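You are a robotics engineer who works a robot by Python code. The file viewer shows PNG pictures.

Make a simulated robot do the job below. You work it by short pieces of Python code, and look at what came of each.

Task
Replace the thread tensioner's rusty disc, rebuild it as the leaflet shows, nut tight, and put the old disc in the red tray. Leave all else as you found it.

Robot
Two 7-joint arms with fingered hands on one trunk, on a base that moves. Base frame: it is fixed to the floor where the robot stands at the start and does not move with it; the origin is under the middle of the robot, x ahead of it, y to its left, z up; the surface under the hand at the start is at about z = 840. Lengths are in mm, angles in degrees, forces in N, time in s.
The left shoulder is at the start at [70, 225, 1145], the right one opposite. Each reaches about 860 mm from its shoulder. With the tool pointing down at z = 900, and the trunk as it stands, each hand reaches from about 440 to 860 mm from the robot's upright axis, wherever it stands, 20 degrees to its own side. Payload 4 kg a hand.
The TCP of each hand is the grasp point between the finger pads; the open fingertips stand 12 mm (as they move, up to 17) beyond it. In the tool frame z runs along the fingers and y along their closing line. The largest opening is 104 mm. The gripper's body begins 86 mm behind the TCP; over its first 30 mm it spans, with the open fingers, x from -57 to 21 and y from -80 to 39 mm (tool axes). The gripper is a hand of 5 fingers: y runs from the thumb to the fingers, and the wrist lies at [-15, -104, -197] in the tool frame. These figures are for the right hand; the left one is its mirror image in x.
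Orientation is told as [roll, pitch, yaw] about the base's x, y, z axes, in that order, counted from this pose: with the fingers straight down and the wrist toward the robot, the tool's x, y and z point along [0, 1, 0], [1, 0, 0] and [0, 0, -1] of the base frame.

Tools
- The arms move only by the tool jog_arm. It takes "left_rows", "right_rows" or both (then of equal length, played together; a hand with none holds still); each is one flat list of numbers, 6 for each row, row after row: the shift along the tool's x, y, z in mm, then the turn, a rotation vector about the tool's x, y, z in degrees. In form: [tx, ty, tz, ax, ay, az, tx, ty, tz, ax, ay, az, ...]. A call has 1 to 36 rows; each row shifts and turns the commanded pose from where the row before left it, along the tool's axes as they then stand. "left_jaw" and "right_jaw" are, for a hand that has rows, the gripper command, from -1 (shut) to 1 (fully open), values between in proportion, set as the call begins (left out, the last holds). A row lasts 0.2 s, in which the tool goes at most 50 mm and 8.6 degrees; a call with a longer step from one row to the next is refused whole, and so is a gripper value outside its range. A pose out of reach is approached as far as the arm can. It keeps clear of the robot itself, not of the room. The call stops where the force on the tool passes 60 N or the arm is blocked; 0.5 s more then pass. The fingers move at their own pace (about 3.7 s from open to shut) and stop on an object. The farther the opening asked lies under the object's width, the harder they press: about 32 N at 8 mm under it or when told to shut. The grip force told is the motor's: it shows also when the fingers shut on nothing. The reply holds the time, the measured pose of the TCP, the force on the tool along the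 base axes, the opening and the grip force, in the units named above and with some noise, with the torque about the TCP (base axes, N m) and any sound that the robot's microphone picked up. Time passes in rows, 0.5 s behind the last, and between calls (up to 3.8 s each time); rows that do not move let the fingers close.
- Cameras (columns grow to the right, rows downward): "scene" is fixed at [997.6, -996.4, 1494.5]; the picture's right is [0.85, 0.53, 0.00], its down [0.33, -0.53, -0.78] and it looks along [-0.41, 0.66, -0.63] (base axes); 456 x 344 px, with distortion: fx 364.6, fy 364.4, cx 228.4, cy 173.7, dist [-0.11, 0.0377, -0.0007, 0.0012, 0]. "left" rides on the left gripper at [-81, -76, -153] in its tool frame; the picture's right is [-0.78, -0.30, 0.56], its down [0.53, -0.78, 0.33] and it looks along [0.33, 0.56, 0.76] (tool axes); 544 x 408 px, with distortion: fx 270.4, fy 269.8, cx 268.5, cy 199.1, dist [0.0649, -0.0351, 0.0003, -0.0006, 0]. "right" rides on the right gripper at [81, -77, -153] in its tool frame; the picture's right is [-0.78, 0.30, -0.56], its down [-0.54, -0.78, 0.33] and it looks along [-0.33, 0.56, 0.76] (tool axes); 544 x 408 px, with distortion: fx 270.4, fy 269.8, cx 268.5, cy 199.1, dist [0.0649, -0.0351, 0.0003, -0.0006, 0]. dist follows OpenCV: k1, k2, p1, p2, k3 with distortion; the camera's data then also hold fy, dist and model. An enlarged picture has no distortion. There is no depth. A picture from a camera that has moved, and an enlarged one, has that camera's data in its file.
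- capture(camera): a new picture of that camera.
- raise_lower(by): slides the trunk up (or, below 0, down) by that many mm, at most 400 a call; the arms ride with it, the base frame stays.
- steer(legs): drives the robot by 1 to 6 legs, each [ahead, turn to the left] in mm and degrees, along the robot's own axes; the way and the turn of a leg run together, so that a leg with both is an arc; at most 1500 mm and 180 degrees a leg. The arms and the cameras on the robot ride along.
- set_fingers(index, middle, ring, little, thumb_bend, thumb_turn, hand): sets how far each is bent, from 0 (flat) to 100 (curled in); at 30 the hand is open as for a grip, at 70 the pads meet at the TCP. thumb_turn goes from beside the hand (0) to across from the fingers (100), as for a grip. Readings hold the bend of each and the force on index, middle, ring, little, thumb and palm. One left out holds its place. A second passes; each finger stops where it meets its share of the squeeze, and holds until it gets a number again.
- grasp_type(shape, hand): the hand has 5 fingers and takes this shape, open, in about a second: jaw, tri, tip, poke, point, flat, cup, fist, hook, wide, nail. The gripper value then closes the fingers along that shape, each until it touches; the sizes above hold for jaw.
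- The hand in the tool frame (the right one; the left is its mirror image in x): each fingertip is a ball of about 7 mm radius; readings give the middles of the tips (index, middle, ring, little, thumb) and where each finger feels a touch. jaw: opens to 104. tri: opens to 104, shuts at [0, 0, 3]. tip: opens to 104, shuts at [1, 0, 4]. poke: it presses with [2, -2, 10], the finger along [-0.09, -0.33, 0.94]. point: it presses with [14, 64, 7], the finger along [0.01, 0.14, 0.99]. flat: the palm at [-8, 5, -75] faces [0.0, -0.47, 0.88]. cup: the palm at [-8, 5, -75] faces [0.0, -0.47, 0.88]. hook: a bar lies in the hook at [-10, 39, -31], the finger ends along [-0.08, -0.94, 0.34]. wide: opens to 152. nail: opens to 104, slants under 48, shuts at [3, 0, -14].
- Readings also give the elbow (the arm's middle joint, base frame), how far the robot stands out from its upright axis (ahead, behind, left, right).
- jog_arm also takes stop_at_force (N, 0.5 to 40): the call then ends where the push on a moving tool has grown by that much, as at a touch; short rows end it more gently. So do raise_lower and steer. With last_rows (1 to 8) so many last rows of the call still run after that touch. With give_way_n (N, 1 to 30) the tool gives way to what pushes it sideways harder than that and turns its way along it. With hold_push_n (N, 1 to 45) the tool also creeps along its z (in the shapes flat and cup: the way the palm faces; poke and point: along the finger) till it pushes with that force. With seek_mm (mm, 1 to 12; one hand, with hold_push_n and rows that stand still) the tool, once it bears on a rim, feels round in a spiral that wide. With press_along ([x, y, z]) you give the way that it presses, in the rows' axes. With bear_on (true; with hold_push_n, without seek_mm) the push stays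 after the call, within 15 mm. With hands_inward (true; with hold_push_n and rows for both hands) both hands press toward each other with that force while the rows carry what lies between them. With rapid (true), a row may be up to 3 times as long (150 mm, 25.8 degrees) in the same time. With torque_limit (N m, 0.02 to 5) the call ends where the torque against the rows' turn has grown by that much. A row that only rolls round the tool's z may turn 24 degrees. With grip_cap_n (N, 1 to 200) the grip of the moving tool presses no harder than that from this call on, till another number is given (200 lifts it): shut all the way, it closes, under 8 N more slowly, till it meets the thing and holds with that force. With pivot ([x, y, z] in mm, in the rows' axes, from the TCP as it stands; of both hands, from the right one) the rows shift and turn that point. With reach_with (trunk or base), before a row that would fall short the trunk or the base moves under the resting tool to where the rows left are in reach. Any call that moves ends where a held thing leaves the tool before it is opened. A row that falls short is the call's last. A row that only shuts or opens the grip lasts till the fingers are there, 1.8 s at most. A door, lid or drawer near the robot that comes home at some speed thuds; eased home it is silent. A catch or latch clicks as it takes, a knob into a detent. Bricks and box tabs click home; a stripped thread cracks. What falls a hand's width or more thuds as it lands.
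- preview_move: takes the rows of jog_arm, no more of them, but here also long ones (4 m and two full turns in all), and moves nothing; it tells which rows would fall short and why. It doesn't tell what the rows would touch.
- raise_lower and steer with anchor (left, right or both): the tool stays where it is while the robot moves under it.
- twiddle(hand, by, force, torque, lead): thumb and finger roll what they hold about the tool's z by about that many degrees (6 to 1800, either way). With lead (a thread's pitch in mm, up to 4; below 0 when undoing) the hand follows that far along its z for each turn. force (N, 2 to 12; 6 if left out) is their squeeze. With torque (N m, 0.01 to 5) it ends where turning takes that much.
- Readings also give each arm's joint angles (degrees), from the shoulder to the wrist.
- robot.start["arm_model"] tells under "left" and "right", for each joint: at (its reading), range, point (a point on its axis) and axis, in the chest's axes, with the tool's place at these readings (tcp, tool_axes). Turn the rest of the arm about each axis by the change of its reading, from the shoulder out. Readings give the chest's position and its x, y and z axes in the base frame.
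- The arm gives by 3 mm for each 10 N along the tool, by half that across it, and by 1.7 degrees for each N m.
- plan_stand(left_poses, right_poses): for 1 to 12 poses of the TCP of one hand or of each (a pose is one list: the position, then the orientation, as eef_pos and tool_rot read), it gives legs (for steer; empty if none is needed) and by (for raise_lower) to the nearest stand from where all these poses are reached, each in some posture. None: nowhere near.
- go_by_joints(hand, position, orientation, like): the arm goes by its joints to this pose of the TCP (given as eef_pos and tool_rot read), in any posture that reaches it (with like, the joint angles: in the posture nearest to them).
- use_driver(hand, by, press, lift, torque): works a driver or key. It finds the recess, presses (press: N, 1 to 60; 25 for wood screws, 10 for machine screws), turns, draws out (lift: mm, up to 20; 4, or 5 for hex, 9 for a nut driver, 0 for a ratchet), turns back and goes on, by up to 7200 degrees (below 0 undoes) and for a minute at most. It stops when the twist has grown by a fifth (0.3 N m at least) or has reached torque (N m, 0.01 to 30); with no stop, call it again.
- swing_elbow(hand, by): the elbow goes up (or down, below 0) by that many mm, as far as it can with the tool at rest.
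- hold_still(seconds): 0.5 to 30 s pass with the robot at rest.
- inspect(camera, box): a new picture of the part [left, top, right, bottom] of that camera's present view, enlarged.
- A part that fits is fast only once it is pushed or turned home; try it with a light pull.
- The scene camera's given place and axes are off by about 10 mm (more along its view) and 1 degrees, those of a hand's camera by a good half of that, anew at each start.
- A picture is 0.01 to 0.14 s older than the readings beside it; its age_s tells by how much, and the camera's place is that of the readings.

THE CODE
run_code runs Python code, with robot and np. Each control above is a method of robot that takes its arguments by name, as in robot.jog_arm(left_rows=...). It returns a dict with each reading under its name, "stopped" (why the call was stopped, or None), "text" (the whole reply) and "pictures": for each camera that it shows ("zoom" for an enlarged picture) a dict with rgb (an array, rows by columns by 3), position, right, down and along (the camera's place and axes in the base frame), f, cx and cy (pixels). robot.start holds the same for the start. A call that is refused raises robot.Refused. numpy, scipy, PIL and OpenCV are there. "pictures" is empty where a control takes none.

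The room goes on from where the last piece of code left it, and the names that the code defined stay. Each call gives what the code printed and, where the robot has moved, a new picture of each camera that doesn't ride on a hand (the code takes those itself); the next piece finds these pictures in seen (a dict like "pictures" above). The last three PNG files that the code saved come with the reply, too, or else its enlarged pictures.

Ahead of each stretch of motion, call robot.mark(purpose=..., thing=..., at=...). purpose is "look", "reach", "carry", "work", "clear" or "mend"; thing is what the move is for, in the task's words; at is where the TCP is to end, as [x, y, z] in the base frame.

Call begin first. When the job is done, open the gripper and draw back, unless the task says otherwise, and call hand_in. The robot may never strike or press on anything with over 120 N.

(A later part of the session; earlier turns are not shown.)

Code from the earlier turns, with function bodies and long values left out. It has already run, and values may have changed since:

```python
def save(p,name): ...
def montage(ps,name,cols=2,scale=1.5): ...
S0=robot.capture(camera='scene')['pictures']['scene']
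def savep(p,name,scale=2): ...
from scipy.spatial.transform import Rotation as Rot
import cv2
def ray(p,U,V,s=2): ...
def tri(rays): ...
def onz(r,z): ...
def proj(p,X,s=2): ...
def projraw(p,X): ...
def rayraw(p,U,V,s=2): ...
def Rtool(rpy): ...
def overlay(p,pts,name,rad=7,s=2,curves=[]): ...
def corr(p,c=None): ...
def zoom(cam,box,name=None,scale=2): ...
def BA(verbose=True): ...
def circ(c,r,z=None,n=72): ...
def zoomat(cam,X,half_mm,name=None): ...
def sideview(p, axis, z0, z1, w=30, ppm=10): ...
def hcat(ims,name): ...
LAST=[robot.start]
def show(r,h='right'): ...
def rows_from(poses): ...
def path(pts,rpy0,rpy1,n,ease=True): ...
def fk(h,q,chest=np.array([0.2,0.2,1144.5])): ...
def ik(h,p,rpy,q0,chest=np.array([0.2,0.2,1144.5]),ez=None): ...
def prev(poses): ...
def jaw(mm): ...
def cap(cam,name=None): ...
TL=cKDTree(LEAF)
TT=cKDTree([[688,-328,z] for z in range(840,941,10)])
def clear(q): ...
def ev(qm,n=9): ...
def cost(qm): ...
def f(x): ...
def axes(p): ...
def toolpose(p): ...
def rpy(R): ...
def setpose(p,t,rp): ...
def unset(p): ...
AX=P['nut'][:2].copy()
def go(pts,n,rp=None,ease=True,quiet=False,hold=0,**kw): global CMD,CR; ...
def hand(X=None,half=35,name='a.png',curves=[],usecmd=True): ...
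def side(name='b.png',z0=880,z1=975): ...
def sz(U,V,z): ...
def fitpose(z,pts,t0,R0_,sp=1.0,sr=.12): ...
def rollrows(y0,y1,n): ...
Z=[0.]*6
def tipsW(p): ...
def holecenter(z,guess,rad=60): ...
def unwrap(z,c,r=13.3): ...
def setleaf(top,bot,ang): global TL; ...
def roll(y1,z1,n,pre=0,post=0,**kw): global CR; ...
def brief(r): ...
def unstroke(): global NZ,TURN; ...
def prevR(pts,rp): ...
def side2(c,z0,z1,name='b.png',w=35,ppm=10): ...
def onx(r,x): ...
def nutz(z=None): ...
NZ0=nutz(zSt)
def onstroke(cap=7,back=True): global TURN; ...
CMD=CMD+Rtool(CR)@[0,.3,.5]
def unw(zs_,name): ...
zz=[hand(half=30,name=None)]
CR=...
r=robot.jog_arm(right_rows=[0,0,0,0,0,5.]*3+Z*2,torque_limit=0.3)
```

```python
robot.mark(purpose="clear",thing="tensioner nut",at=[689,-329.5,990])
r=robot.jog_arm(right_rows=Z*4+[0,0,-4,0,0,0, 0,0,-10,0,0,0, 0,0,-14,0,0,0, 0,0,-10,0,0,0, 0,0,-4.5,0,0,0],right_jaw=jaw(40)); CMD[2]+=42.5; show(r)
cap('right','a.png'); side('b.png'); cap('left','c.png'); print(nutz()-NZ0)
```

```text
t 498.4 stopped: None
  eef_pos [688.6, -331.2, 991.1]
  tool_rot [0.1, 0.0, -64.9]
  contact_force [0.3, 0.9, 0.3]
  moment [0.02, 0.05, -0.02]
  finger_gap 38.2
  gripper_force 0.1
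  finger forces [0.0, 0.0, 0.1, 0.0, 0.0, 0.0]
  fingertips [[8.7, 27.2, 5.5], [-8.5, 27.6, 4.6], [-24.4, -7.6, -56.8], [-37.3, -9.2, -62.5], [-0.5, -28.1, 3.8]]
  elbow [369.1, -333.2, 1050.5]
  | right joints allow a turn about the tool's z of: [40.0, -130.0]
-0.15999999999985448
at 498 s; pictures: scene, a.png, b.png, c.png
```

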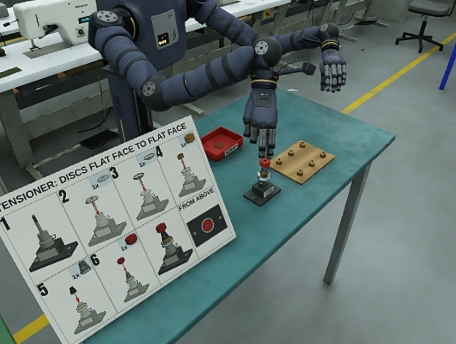

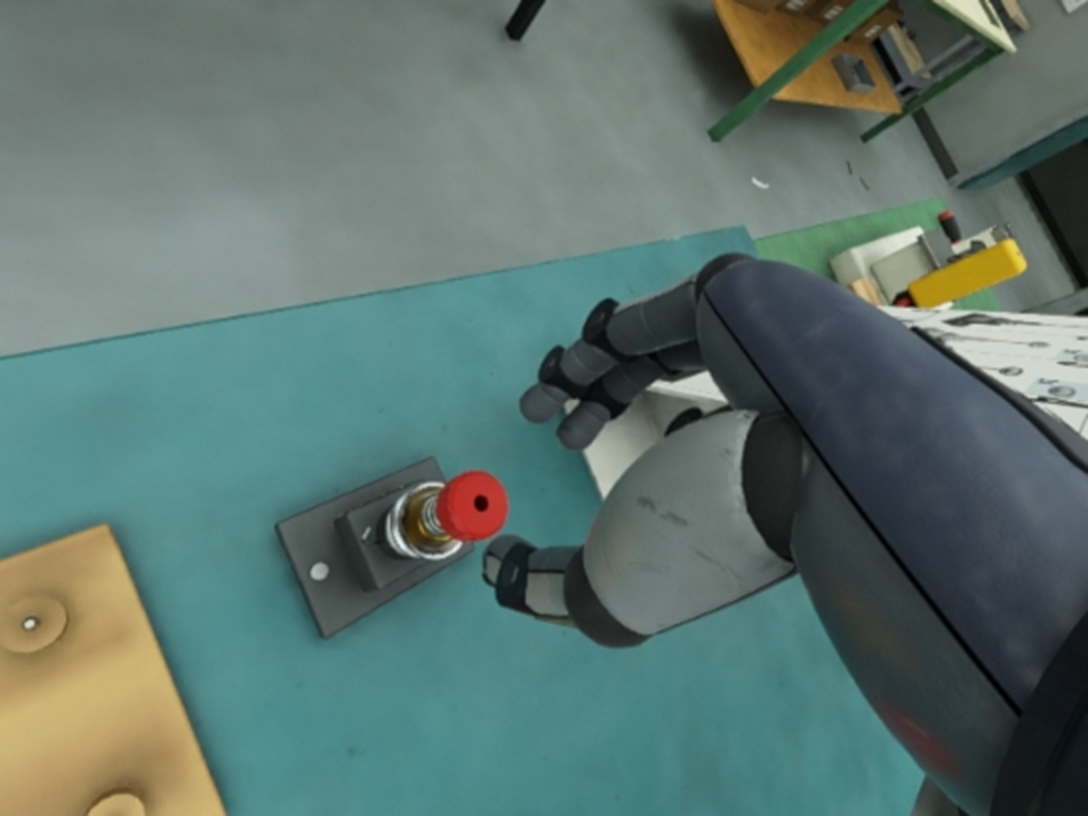

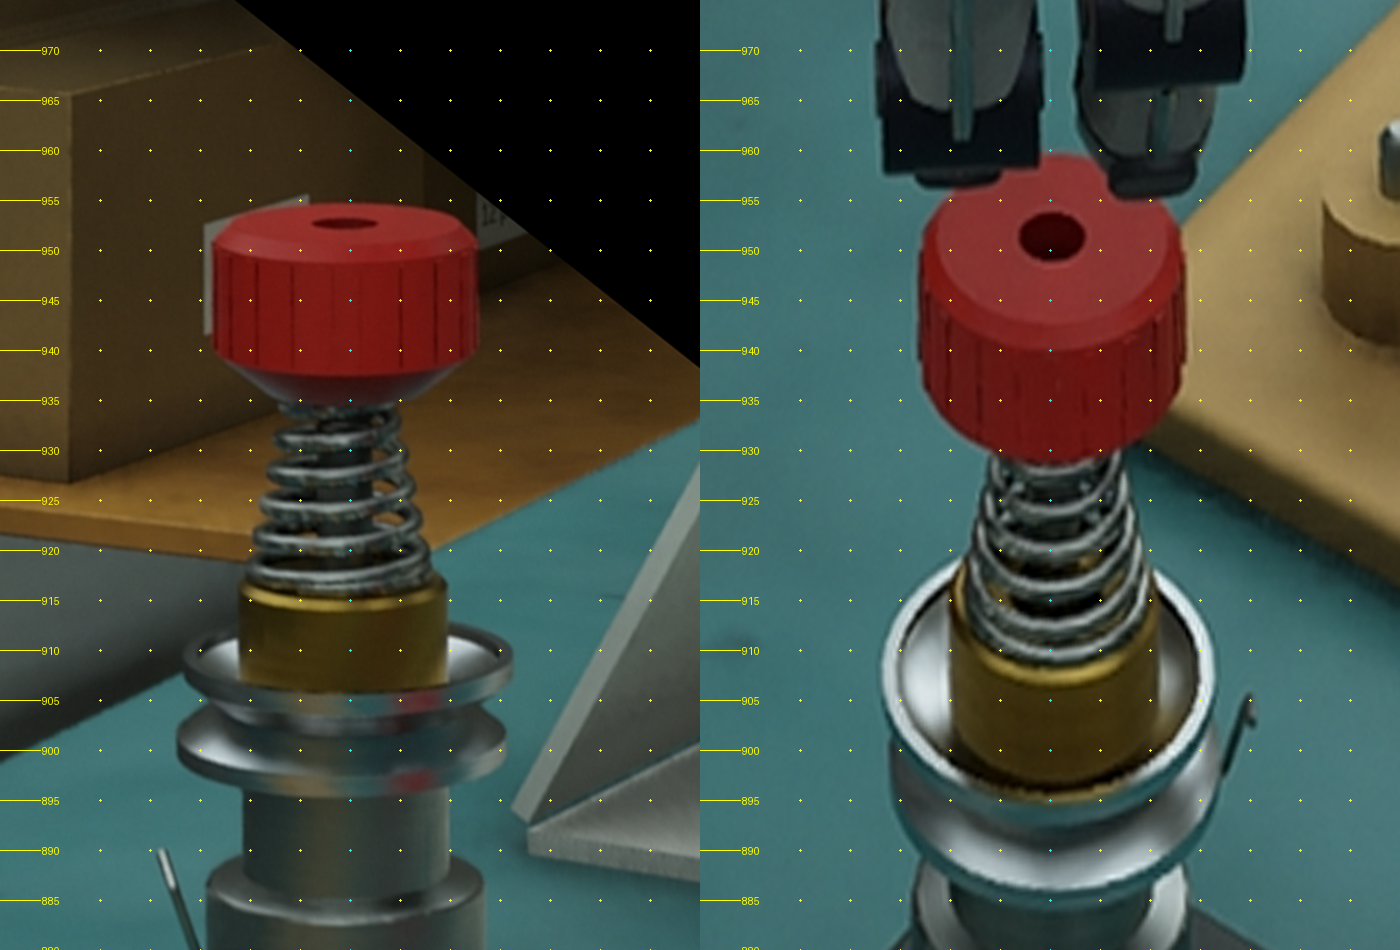

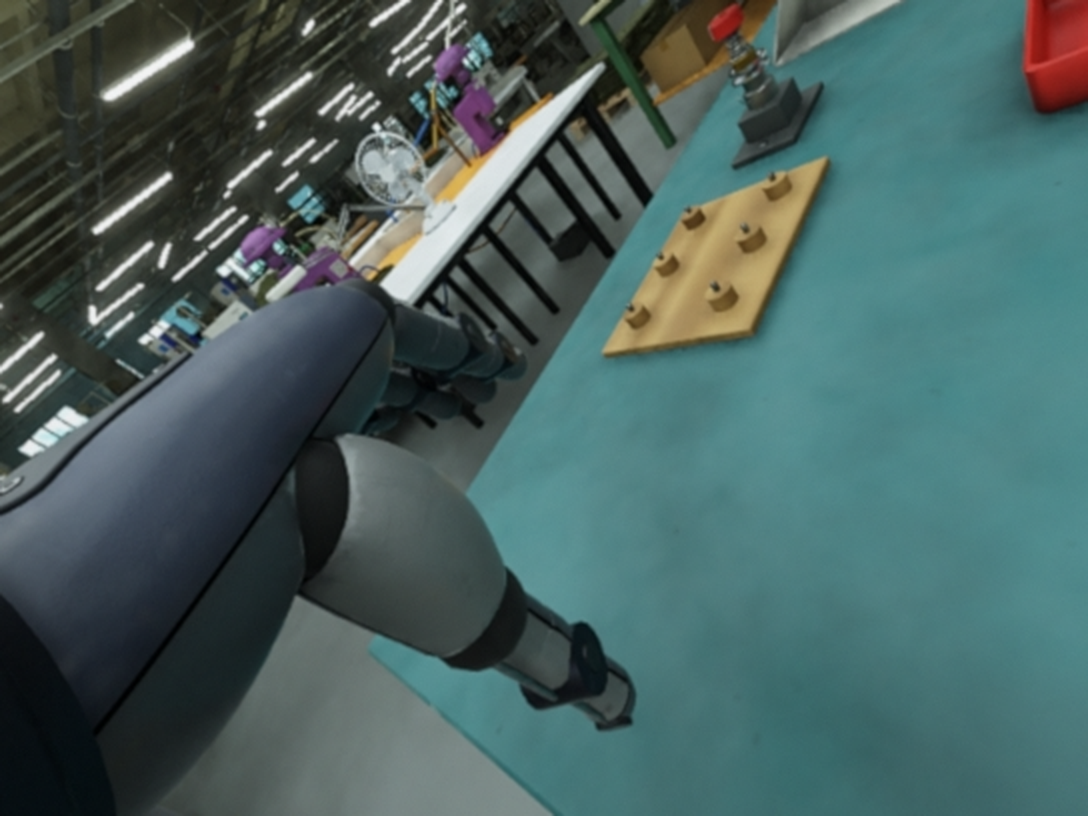

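```python
zoom('scene',[0,110,250,344],'a.png')
zoom('right',[270,110,544,300],'b.png')
from PIL import Image
Image.fromarray(np.hstack([cv2.resize(S0['rgb'],None,fx=2,fy=2,interpolation=cv2.INTER_CUBIC),cv2.resize(seen['scene']['rgb'],None,fx=2,fy=2,interpolation=cv2.INTER_CUBIC)])).save('c.png')
print(robot.start['arm_model']['right'])
print(LAST[0]['right_joint angles'])
```

```text
{'at': [1.46, 71.2, 51.79, 122.34, 84.53, -110.36, 18.21], 'range': [[-66.0, 170.0], [-23.0, 147.0], [-147.0, 147.0], [2.0, 144.0], [-164.0, 164.0], [-115.0, 115.0], [-172.0, 172.0]], 'point': [[69.8, -154.7, 0.1], [69.8, -224.7, 0.1], [70.6, -318.4, -31.7], [84.5, -542.2, -90.9], [140.9, -531.9, -7.5], [246.7, -470.2, 164.1], [279.8, -470.1, 120.2]], 'axis': [[0.0, -1.0, 0.0002], [-0.9997, 0.0, -0.0256], [0.0083, -0.9467, -0.3219], [-0.8005, -0.1992, 0.5653], [0.5019, 0.2927, 0.8139], [0.2498, -0.9499, 0.1877], [0.6018, 0.0004, -0.7986]], 'slides': [False, False, False, False, False, False, False], 'tcp': [351.1, -455.1, -33.1], 'tool_axes': [[-0.0002, 1.0, 0.0004], [1.0, 0.0002, 0.0], [0.0, 0.0004, -1.0]]}
[69.9, 21.5, -36.2, 64.5, 8.3, -111.0, 70.2]
at 498 s; pictures: a.png, b.png, c.png
```

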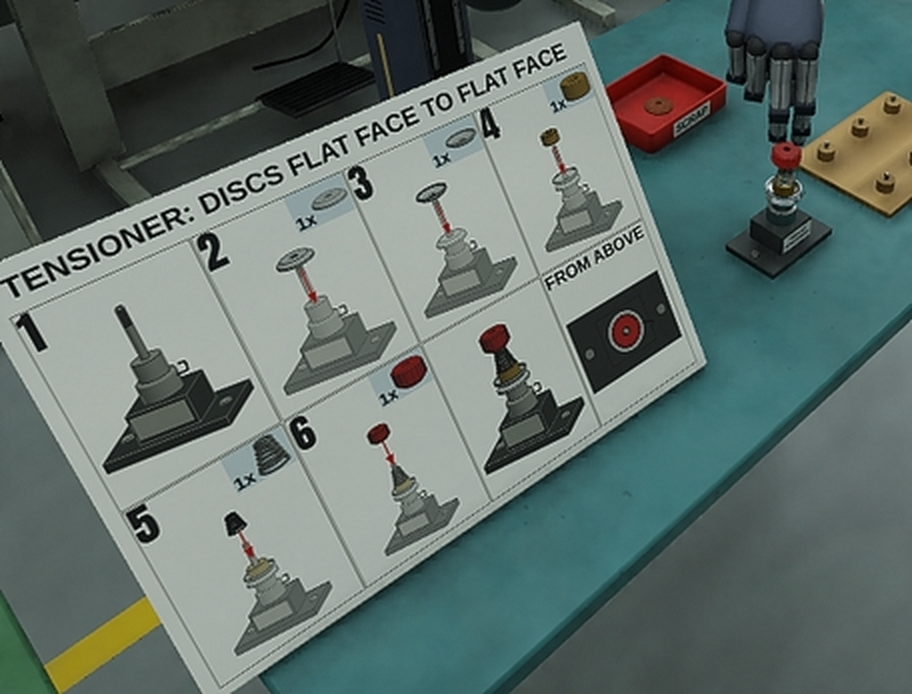

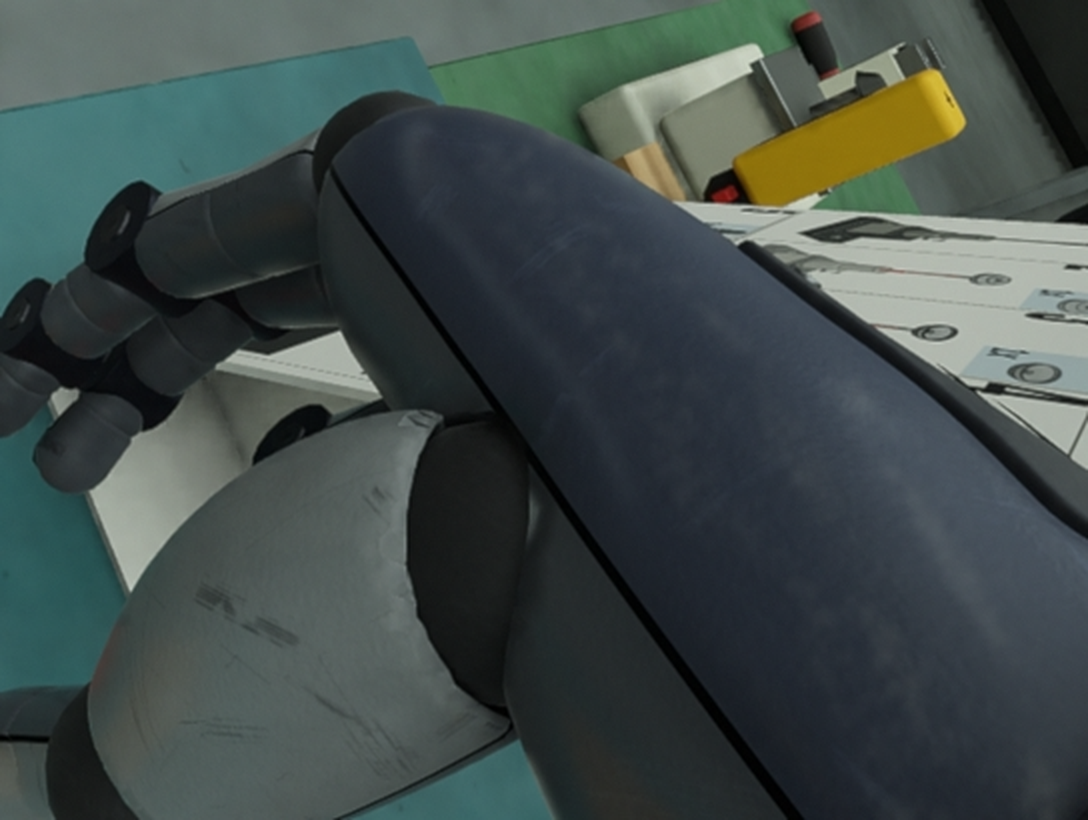

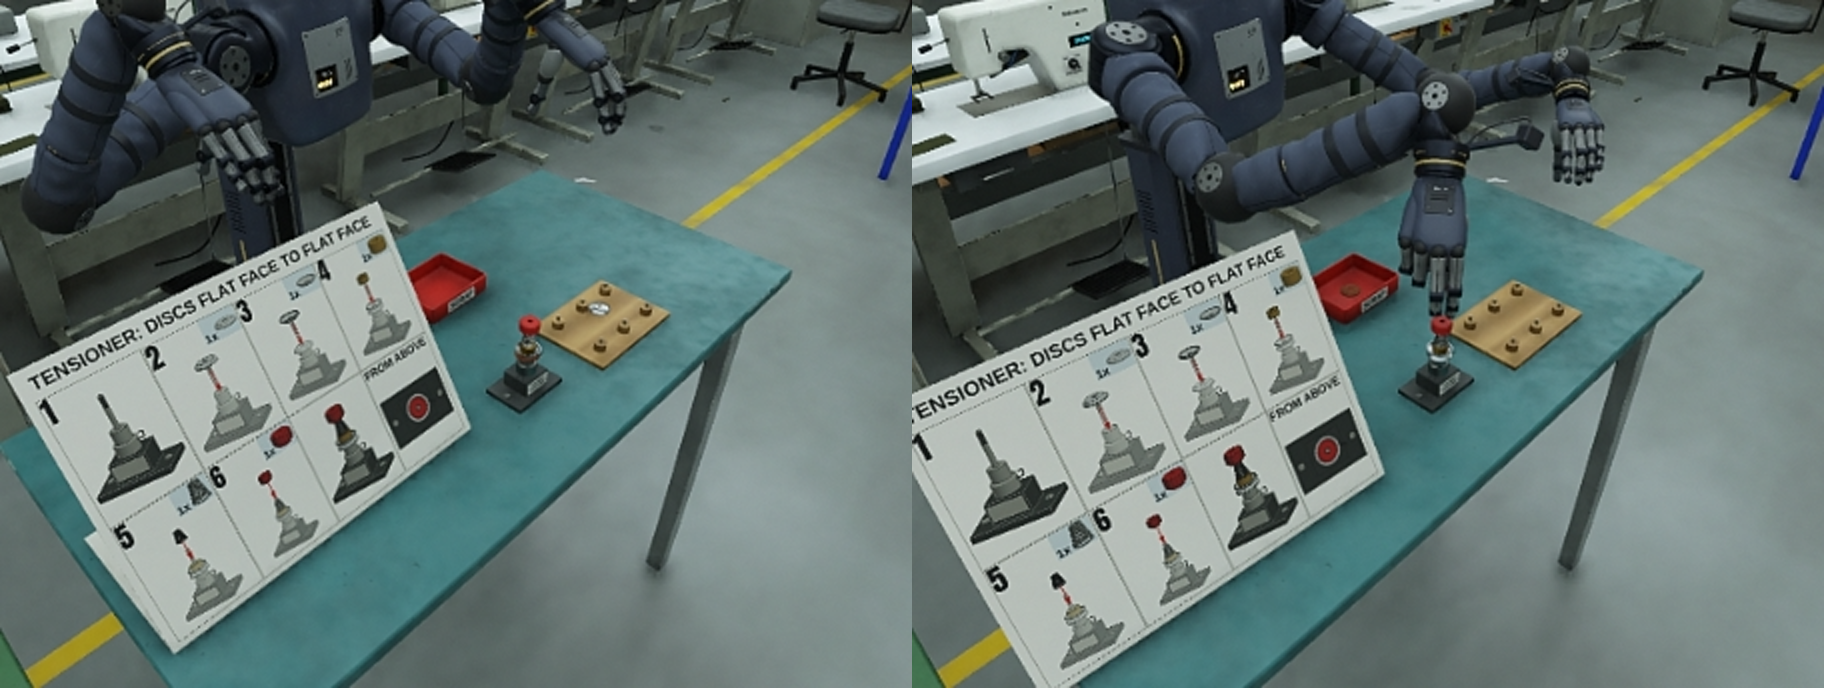

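```python
TLc=np.array([563,-457,1105.]); BLc=np.array([706,-498,840.])
print(sz(1294-912,231,1105),sz(1384-912,475,843),sz(378,202,1105),sz(470,430,843))
dv=np.array([np.cos(np.radians(254)),np.sin(np.radians(254)),0]); sv=(BLc-TLc); sv-=dv*(sv@dv); sv/=np.linalg.norm(sv); nv=np.cross(dv,sv); nv*=np.sign(nv[0]); print(dv,sv,nv)
def gripR(a):
    a=np.radians(a); z=np.cos(a)*sv+np.sin(a)*dv; return np.stack([np.cross(nv,z),nv,z],1)
RG=gripR(65); rpG=list(rpy(RG)); print(rpG)
E=BLc+(TLc-BLc)*160/265; G=E+20*dv-2*nv; PRE=G-RG[:,2]*65; print(E,G,PRE)
setleaf(TLc,BLc,254)
HS=[([6,59,3],9),([-11,59,4],9),([-28,60,0],9),([-43,57,-19],9),([0,-60,2],9),([-20,5,-100],40),([-15,-30,-130],45),([81,-77,-153],35),([-15,-104,-197],50)]
def chk(ps,q):
    for p,R in ps:
        q,e=ik('right',p,R,q); _,_,J=fk('right',q)
        C=np.array([p+R@np.array(v) for v,r in HS]+[J[3]+(J[5]-J[3])*t for t in np.linspace(0,1,7)]); rr=np.array([r for v,r in HS]+[50]*7)
        dl=TL.query(C)[0]-rr; dt=TT.query(C)[0]-rr-17
        print(np.round(p),np.round(q),round(e,1),'leaf',round(dl.min()),dl.argmin(),'tens',round(dt.min()),dt.argmin(),'elbow',np.round(J[3]),'cam',np.round(C[7]))
    return q
ps=path([CMD,[670,-350,1030],PRE],CR,rpG,18)
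q=chk(ps[::2]+[(G,RG),(G+[-41,56,0],RG)],np.array(LAST[0]['right_joint angles']))
print(np.degrees(Rot.from_matrix(Rtool(CR).T@RG).magnitude()))
print(robot.preview_move(right_rows=rows_from(ps+[(G,RG),(G+[-41,56,0],RG),(G+[-41,56,0]-RG[:,2]*70,RG)]))['text'])
```

```text
[ 565.27 -457.83 1105.  ] [ 707.68 -501.18  843.  ] [ 522.07 -406.48 1105.  ] [ 667.79 -438.53  843.  ]
[-0.28 -0.96  0.  ] [ 0.47 -0.13 -0.87] [ 0.84 -0.24  0.49]
[np.float64(-65.0), np.float64(-29.30830130690052), np.float64(-15.999999999999988)]
[ 619.66 -473.25 1000.  ] [ 612.47 -491.99  999.02] [ 615.78 -431.66 1022.97]
[ 689. -330.  990.] [  70.   21.  -36.   64.    8. -111.   70.] 0.0 leaf 83 3 tens 49 4 elbow [ 368. -334. 1052.] cam [ 730. -226. 1143.]
[ 688. -331.  993.] [  70.   22.  -37.   64.    8. -111.   69.] 0.0 leaf 83 3 tens 50 4 elbow [ 368. -335. 1054.] cam [ 729. -222. 1142.]
[ 682. -338. 1002.] [  71.   22.  -41.   66.    6. -112.   66.] 0.0 leaf 82 3 tens 51 4 elbow [ 368. -338. 1058.] cam [ 723. -212. 1137.]
[ 673. -350. 1011.] [  72.   24.  -46.   69.    3. -114.   60.] 0.0 leaf 80 3 tens 53 4 elbow [ 366. -347. 1061.] cam [ 712. -203. 1124.]
[ 661. -366. 1019.] [  71.   27.  -52.   74.   -0. -115.   54.] 0.0 leaf 76 2 tens 61 4 elbow [ 358. -362. 1060.] cam [ 694. -198. 1100.]
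[ 647. -385. 1023.] [  71.   32.  -59.   79.   -4. -114.   48.] 0.0 leaf 70 2 tens 76 4 elbow [ 347. -383. 1058.] cam [ 670. -203. 1067.]
[ 635. -404. 1024.] [  70.   36.  -65.   85.   -8. -113.   43.] 0.0 leaf 65 2 tens 97 4 elbow [ 333. -405. 1057.] cam [ 645. -215. 1032.]
[ 625. -418. 1024.] [  69.   40.  -70.   90.  -12. -111.   40.] 0.0 leaf 61 2 tens 81 7 elbow [ 318. -424. 1057.] cam [ 623. -230. 1003.]
[ 618. -428. 1023.] [  69.   43.  -73.   92.  -15. -110.   38.] 0.0 leaf 57 2 tens 73 7 elbow [ 308. -437. 1057.] cam [ 608. -243.  984.]
[ 616. -432. 1023.] [  68.   44.  -75.   93.  -16. -109.   37.] 0.0 leaf 55 2 tens 71 7 elbow [ 304. -441. 1057.] cam [ 603. -248.  978.]
[ 612. -492.  999.] [  65.   51.  -74.   92.  -15. -102.   41.] 0.0 leaf 22 5 tens 39 7 elbow [ 275. -468. 1056.] cam [ 600. -308.  954.]
[ 571. -436.  999.] [  64.   49.  -76.  103.  -17. -114.   40.] 0.0 leaf 8 2 tens 98 7 elbow [ 278. -463. 1049.] cam [ 559. -252.  954.]
73.95778783691675
every row is in reach
right fingertips at the last pose, as now bent (base frame): [[601.0, -380.0, 1030.0], [592.0, -384.0, 1045.0], [558.0, -325.0, 1063.0], [550.0, -322.0, 1074.0], [551.0, -367.0, 1011.0]]
at 498 s; pictures: scene
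```

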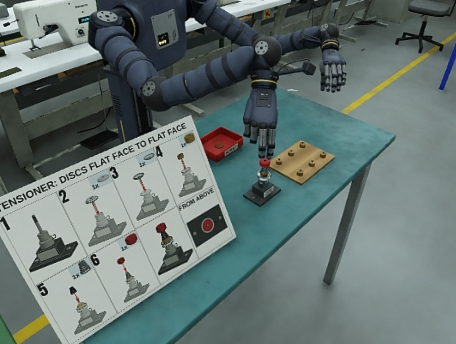

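```python
q0=np.array([65,51,-74,92,-15,-102,41.])
for a,t in ((65,0),(55,0),(60,-10)):
    R=gripR(a)@Rot.from_rotvec([t,0,0],degrees=True).as_matrix(); print('a',a,t,np.round(rpy(R)))
    for nm,p in (('pre',G-R[:,2]*60),('G',G),('end',G+[-41,56,0]),('out',G+[-41,56,0]-R[:,2]*60)):
        print(nm,[ (ez,int(ik('right',p,R,q0,ez=ez)[0][5]),round(ik('right',p,R,q0,ez=ez)[1])) for ez in (900,950,1000,1050,1100,1150,1200)])
```

```text
a 65 0 [-65. -29. -16.]
pre [(900, -83, 0), (950, -96, 0), (1000, -104, 0), (1050, -108, 0), (1100, -110, 0), (1150, -109, 0), (1200, -107, 0)]
G [(900, -78, 0), (950, -90, 0), (1000, -97, 0), (1050, -101, 0), (1100, -103, 0), (1150, -102, 0), (1200, -100, 0)]
end [(900, -93, 0), (950, -103, 0), (1000, -110, 0), (1050, -113, 0), (1100, -114, 3), (1150, -114, 1), (1200, -112, 0)]
out [(900, -97, 0), (950, -109, 0), (1000, -114, 1), (1050, -114, 4), (1100, -114, 8), (1150, -114, 13), (1200, -114, 2)]
a 55 0 [-55. -29. -16.]
pre [(900, -83, 0), (950, -95, 0), (1000, -101, 0), (1050, -104, 0), (1100, -105, 0), (1150, -104, 0), (1200, -102, 0)]
G [(900, -78, 0), (950, -88, 0), (1000, -93, 0), (1050, -96, 0), (1100, -97, 0), (1150, -96, 0), (1200, -94, 0)]
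end [(900, -92, 0), (950, -100, 0), (1000, -106, 0), (1050, -108, 0), (1100, -109, 0), (1150, -109, 0), (1200, -106, 0)]
out [(900, -97, 0), (950, -108, 0), (1000, -113, 0), (1050, -114, 4), (1100, -114, 12), (1150, -114, 5), (1200, -114, 0)]
a 60 -10 [-65. -34.  -6.]
pre [(900, -81, 0), (950, -90, 0), (1000, -97, 0), (1050, -101, 0), (1100, -104, 0), (1150, -105, 0), (1200, -104, 0)]
G [(900, -72, 0), (950, -82, 0), (1000, -88, 0), (1050, -92, 0), (1100, -95, 0), (1150, -96, 0), (1200, -96, 0)]
end [(900, -85, 0), (950, -94, 0), (1000, -101, 0), (1050, -105, 0), (1100, -108, 0), (1150, -109, 0), (1200, -108, 0)]
out [(900, -93, 0), (950, -103, 0), (1000, -110, 0), (1050, -114, 0), (1100, -114, 5), (1150, -114, 12), (1200, -114, 3)]
at 498 s; pictures: none, as the robot has not moved
```

```python
RG=gripR(62)@Rot.from_rotvec([-8,0,0],degrees=True).as_matrix(); rpG=[float(v) for v in rpy(RG)]
G=E+20*dv-2*nv+[1.5,-1,0]; PRE=G-RG[:,2]*55
robot.mark(purpose="mend",thing="leaflet",at=[float(v) for v in G])
robot.grasp_type(shape='jaw',hand='right')
r=go([[675,-375,1022],PRE],14,rp=rpG,right_jaw=jaw(60))
print(r['right_joint angles'])
pr=cap('right','a.png'); zoomat('scene',G,140,'b.png')
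for X in (TLc,E,BLc,G): print(projraw(corr(pr),X)*2)
```

```text
t 502.6 stopped: None
  eef_pos [608.3, -440.1, 1018.0]
  tool_rot [-66.3, -32.7, -7.6]
  contact_force [-0.4, -0.3, 0.3]
  moment [-0.03, -0.01, -0.01]
  finger_gap 59.3
  gripper_force 0.0
  finger forces [0.0, 0.1, 0.1, 0.1, 0.1, 0.1]
  fingertips [[5.5, 37.1, 3.4], [-10.7, 37.3, 4.3], [-27.0, 38.0, 1.5], [-42.7, 39.6, -11.8], [-0.4, -38.2, 2.1]]
  elbow [275.2, -471.8, 1051.8]
  | right joints allow a turn about the tool's z of: [150.0, -190.0]
[64.9, 50.8, -74.8, 101.1, -19.1, -103.1, 40.3]
[777.12 567.97]
[468.06 474.94]
[  0.07 339.05]
[462.02 501.53]
at 503 s; pictures: scene, a.png, b.png
```

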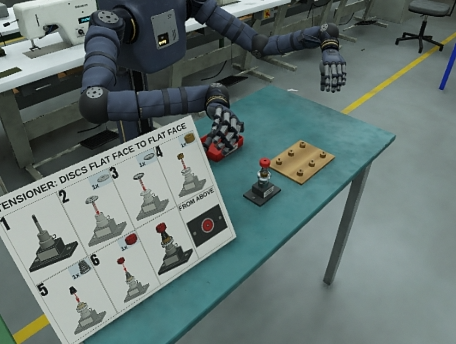

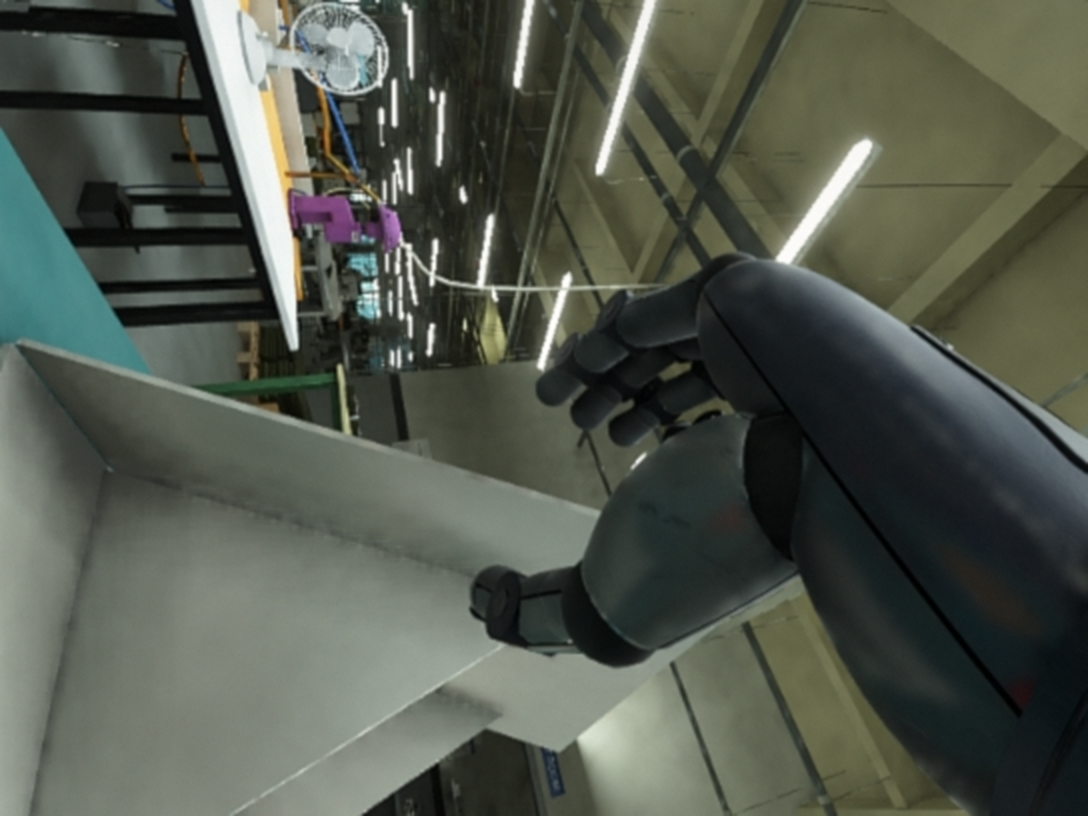

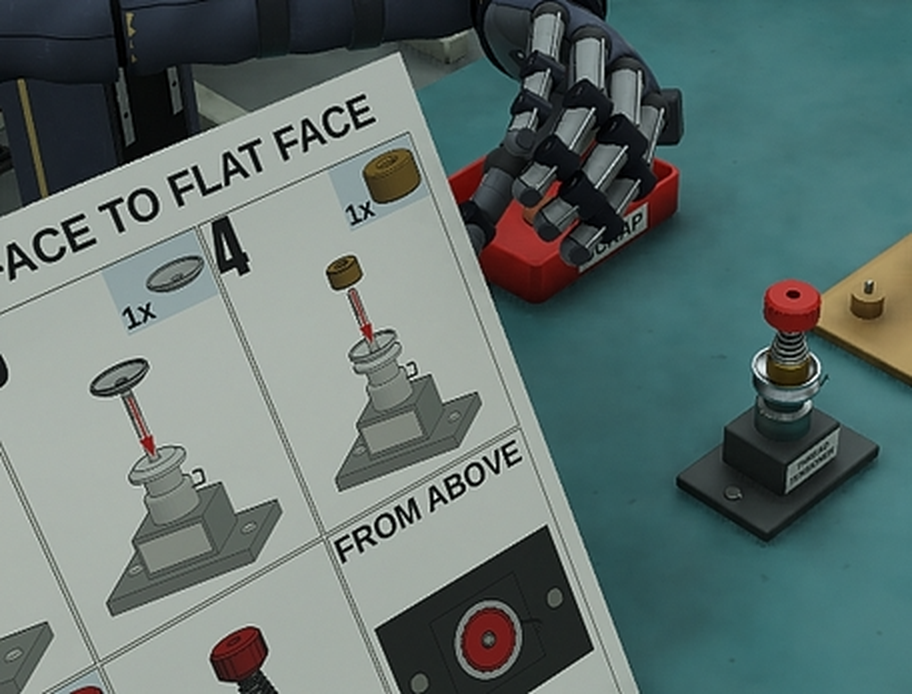

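```python
pc=corr(pr); o1,a1=rayraw(pc,20,339); _,b1=rayraw(pc,598,510); n1=np.cross(a1,b1)
zs_=zoomat('scene',G,140); pz=corr(zs_); o2,a2=ray(pz,400,54); _,b2=ray(pz,637,692); n2=np.cross(a2,b2)
def edge(z): return np.linalg.solve(np.array([n1,n2,[0,0,1]]),[n1@o1,n2@o2,z])
print(edge(845),edge(1000),edge(1105),E,(edge(1000)-E)@nv,(edge(1000)-E)@dv)
```

```text
[ 706.55 -499.1   845.  ] [ 621.6  -473.44 1000.  ] [ 564.05 -456.06 1105.  ] [ 619.66 -473.25 1000.  ] 1.6715670969788394 -0.34579358453675185
at 503 s; pictures: 786_zoom.png
```

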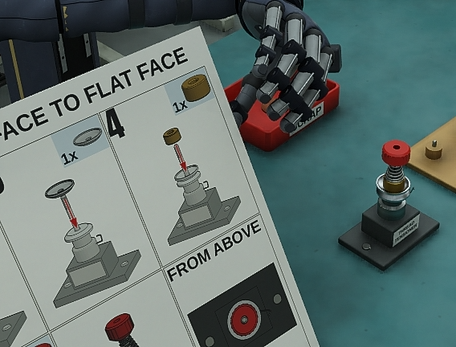

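```python
G=edge(1000)+21*dv-2*nv
r=go([G],8,right_jaw=jaw(30),stop_at_force=6,quiet=True)
if not r['stopped']:
    r=robot.jog_arm(right_rows=Z,right_jaw=-1,grip_cap_n=32); show(r)
cap('right','a.png'); zoomat('scene',G,140,'b.png')
```

```text
t 507.6 stopped: None
  eef_pos [612.1, -493.4, 999.6]
  tool_rot [-66.3, -32.3, -7.6]
  contact_force [-0.6, -0.1, 0.7]
  moment [0.01, 0.26, 0.03]
  finger_gap 0.0
  gripper_force 31.8
  finger forces [14.3, 9.6, 3.5, 3.4, 30.7, 0.0]
  fingertips [[7.7, 5.7, 4.6], [-9.2, 5.3, 4.1], [-27.2, 6.4, 0.2], [-43.4, 8.4, -12.3], [1.5, -4.6, 2.4]]
  elbow [248.5, -486.1, 1054.4]
  | right_mean force: [0.36, -0.02, 0.45]
  | right_touch: [[6.5, 1.8, 2.9], [-9.8, 2.0, 3.7], [-26.6, 2.5, -1.1], [-43.3, 3.0, -13.4], [0.9, -1.1, 3.1]]
  | right joints allow a turn about the tool's z of: [140.0, -220.0]
at 508 s; pictures: scene, a.png, b.png
```

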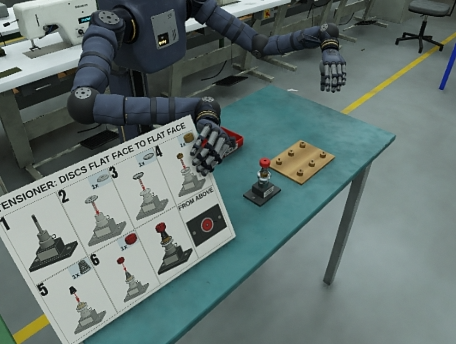

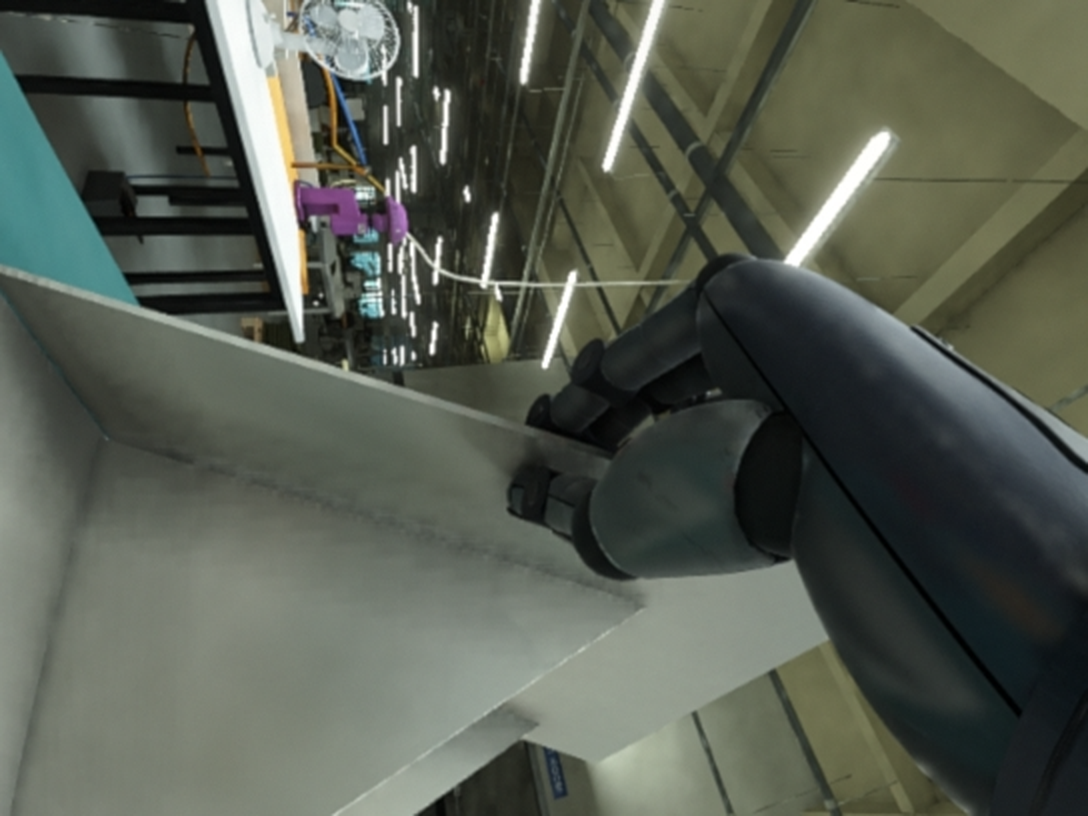

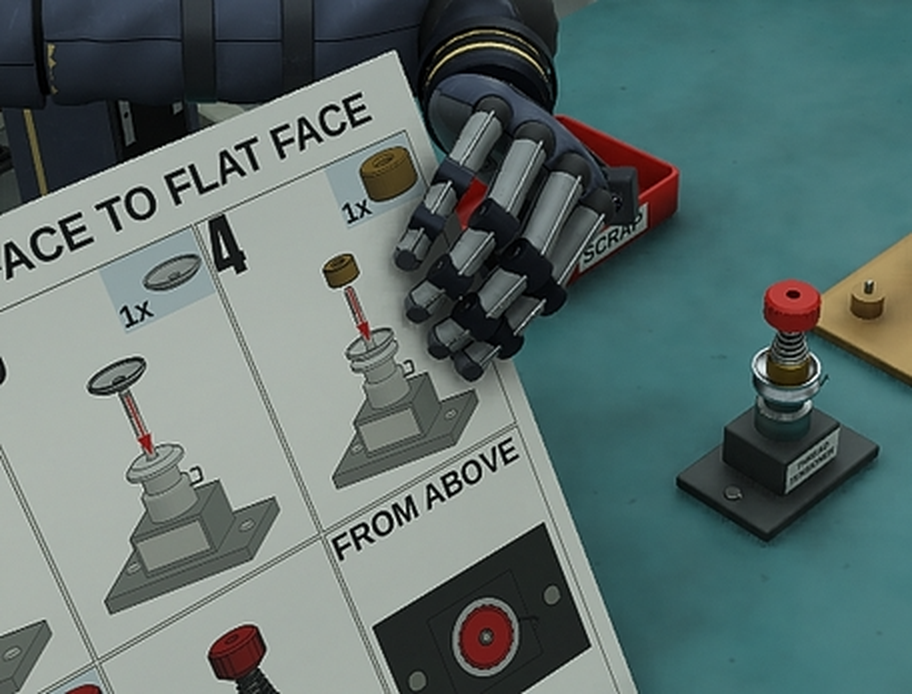

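```python
G1=G+[-41,54,0]
robot.mark(purpose="mend",thing="leaflet",at=[float(v) for v in G1])
r=go([G+[-42,20,0],G1],16,rp=[CR[0],CR[1],CR[2]+4],stop_at_force=25)
print(r['right_joint angles'])
pr=cap('right','a.png'); ps_=cap('scene')
Image.fromarray(np.hstack([cv2.resize(S0['rgb'],None,fx=2,fy=2,interpolation=cv2.INTER_CUBIC),cv2.resize(ps_['rgb'],None,fx=2,fy=2,interpolation=cv2.INTER_CUBIC)])).save('c.png')
```

```text
t 511.6 stopped: None
  eef_pos [572.0, -440.1, 998.9]
  tool_rot [-65.9, -32.3, -3.7]
  contact_force [-0.8, -1.8, 2.1]
  moment [0.0, 0.31, 0.07]
  finger_gap 0.0
  gripper_force 32.5
  finger forces [14.9, 9.8, 4.0, 4.0, 32.4, 0.0]
  fingertips [[4.5, 6.3, 2.4], [-9.2, 5.3, 4.1], [-27.9, 6.5, 0.8], [-43.4, 8.4, -12.3], [0.6, -6.2, 3.0]]
  elbow [243.7, -491.7, 1050.6]
  | right_touch: [[4.5, 1.6, 3.2], [-9.7, 2.1, 4.5], [-27.7, 1.8, -1.7], [-42.7, 2.1, -11.5], [-0.2, -0.1, 3.5]]
  | right joints allow a turn about the tool's z of: [160.0, -200.0]
[60.4, 56.9, -75.2, 111.1, -20.2, -103.3, 42.9]
at 512 s; pictures: scene, a.png, c.png
```

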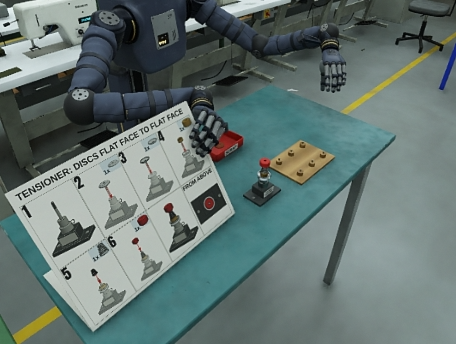

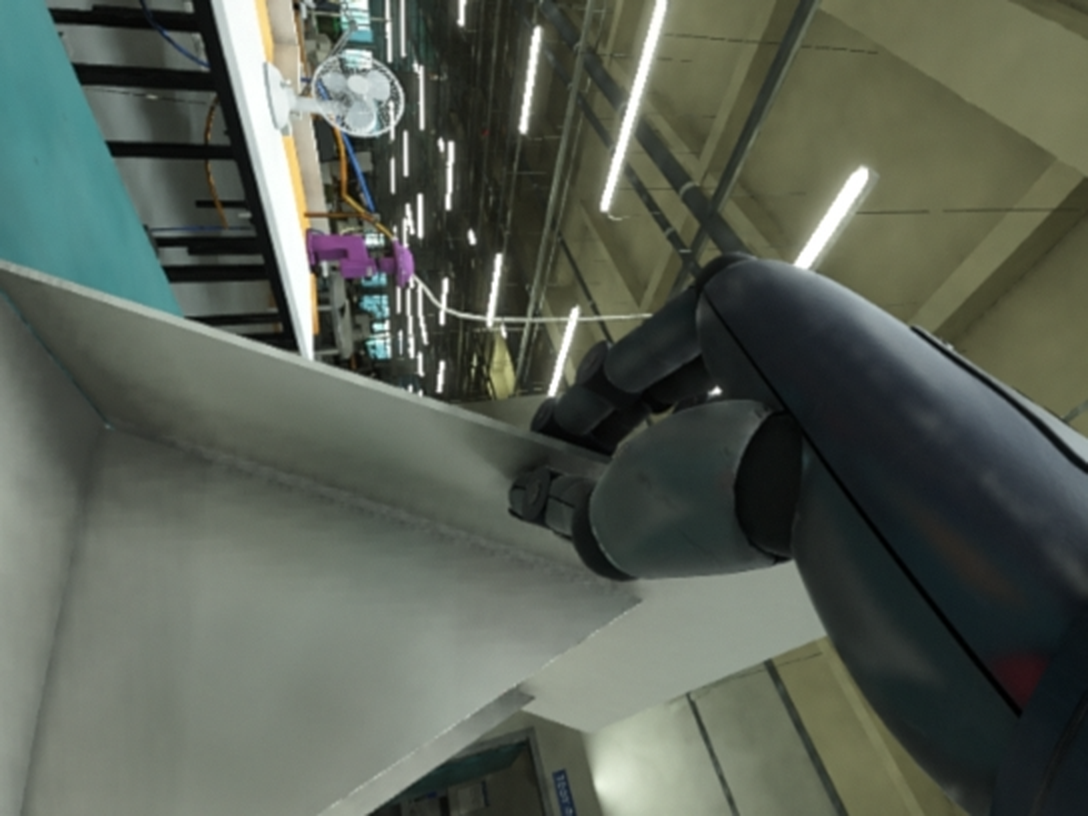

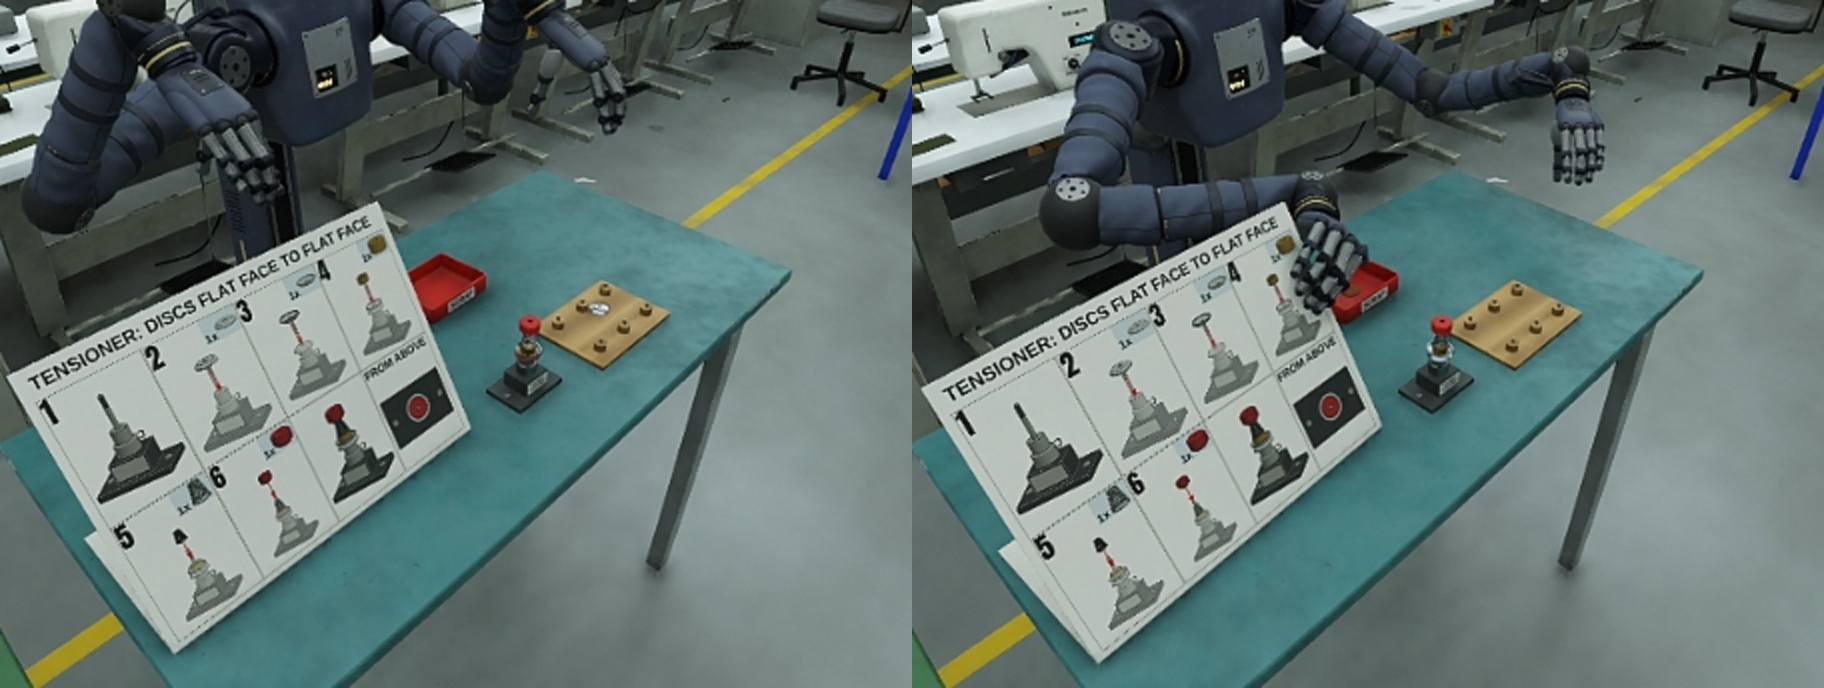

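```python
for a,b,z in (((374,201),(378,202),1105),((469,427),(470,430),843),((186,662),(175,652),843),((10,387),(7,373),1105)): print(sz(*a,z),sz(*a,z)-sz(*b,z))
setleaf(sz(374,201,1105),sz(469,427,843),261)
OUT=CMD-Rtool(CR)[:,2]*50
END=np.array([570,-170,1060.]); rpE=[-35,-30,15]
HS=[([6,37,3],9),([-11,37,4],9),([-28,38,0],9),([-43,40,-12],9),([0,-38,2],9),([-20,5,-100],40),([-15,-30,-130],45),([81,-77,-153],35),([-15,-104,-197],50)]
ps=path([CMD,CMD-Rtool(CR)[:,2]*110,END],CR,rpE,16)
q=chk(ps,np.array(LAST[0]['right_joint angles']))
print(robot.preview_move(right_rows=rows_from(ps))['text'])
```

```text
[ 516.68 -406.89 1105.  ] [-5.38 -0.41  0.  ]
[ 664.02 -434.64  843.  ] [-3.77  3.89  0.  ]
[ 597.87 -848.04  843.  ] [16.61 -1.33  0.  ]
[ 450.26 -824.29 1105.  ] [18.9  -9.06  0.  ]
[ 573. -439.  999.] [  60.   57.  -75.  111.  -21. -103.   43.] 0.0 leaf 19 5 tens 121 5 elbow [ 244. -490. 1051.] cam [ 526. -263.  947.]
[ 573. -437. 1000.] [  60.   57.  -75.  111.  -21. -104.   43.] 0.0 leaf 21 5 tens 122 5 elbow [ 244. -490. 1051.] cam [ 525. -261.  948.]
[ 572. -429. 1003.] [  60.   57.  -75.  112.  -20. -104.   43.] 0.0 leaf 27 5 tens 126 5 elbow [ 245. -490. 1052.] cam [ 520. -254.  953.]
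[ 570. -417. 1007.] [  61.   56.  -75.  114.  -19. -104.   42.] 0.0 leaf 27 0 tens 121 0 elbow [ 246. -489. 1053.] cam [ 514. -242.  961.]
[ 568. -401. 1012.] [  61.   56.  -74.  117.  -17. -104.   42.] 0.0 leaf 27 2 tens 115 0 elbow [ 249. -487. 1053.] cam [ 505. -227.  972.]
[ 566. -381. 1018.] [  62.   55.  -73.  120.  -15. -105.   41.] 0.0 leaf 33 2 tens 110 0 elbow [ 254. -484. 1054.] cam [ 495. -208.  984.]
[ 565. -358. 1024.] [  63.   54.  -72.  122.  -13. -105.   40.] 0.0 leaf 48 2 tens 108 0 elbow [ 260. -479. 1054.] cam [ 484. -188.  998.]
[ 564. -333. 1030.] [  64.   52.  -71.  124.  -10. -106.   40.] 0.0 leaf 68 3 tens 110 0 elbow [ 268. -473. 1053.] cam [ 474. -167. 1013.]
[ 564. -306. 1036.] [  64.   50.  -69.  126.   -8. -106.   40.] 0.0 leaf 91 3 tens 118 0 elbow [ 278. -464. 1053.] cam [ 464. -145. 1027.]
[ 564. -280. 1042.] [  65.   47.  -68.  127.   -5. -106.   39.] 0.0 leaf 115 3 tens 129 0 elbow [ 288. -455. 1052.] cam [ 455. -125. 1040.]
[ 565. -254. 1046.] [  66.   45.  -67.  128.   -3. -106.   39.] 0.0 leaf 138 3 tens 144 0 elbow [ 298. -444. 1051.] cam [ 447. -106. 1053.]
[ 566. -231. 1051.] [  66.   43.  -66.  128.   -1. -105.   40.] 0.0 leaf 150 11 tens 159 0 elbow [ 307. -434. 1050.] cam [ 441.  -89. 1064.]
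[ 567. -210. 1054.] [  67.   40.  -65.  128.    1. -105.   40.] 0.0 leaf 148 10 tens 172 1 elbow [ 315. -425. 1049.] cam [ 436.  -75. 1073.]
[ 568. -193. 1057.] [  67.   39.  -64.  127.    3. -104.   40.] 0.0 leaf 145 10 tens 184 1 elbow [ 321. -417. 1048.] cam [ 432.  -63. 1080.]
[ 569. -180. 1058.] [  67.   37.  -64.  127.    4. -104.   40.] 0.0 leaf 143 10 tens 193 1 elbow [ 325. -411. 1048.] cam [ 429.  -55. 1086.]
[ 570. -173. 1060.] [  67.   37.  -63.  127.    4. -103.   41.] 0.0 leaf 141 10 tens 198 1 elbow [ 328. -407. 1047.] cam [ 428.  -50. 1089.]
[ 570. -170. 1060.] [  67.   36.  -63.  127.    4. -103.   41.] 0.0 leaf 141 10 tens 200 1 elbow [ 329. -406. 1047.] cam [ 428.  -49. 1090.]
every row is in reach
right fingertips at the last pose, as now bent (base frame): [[576.0, -166.0, 1060.0], [576.0, -180.0, 1066.0], [573.0, -193.0, 1079.0], [567.0, -201.0, 1095.0], [567.0, -173.0, 1056.0]]
at 512 s; pictures: scene
```

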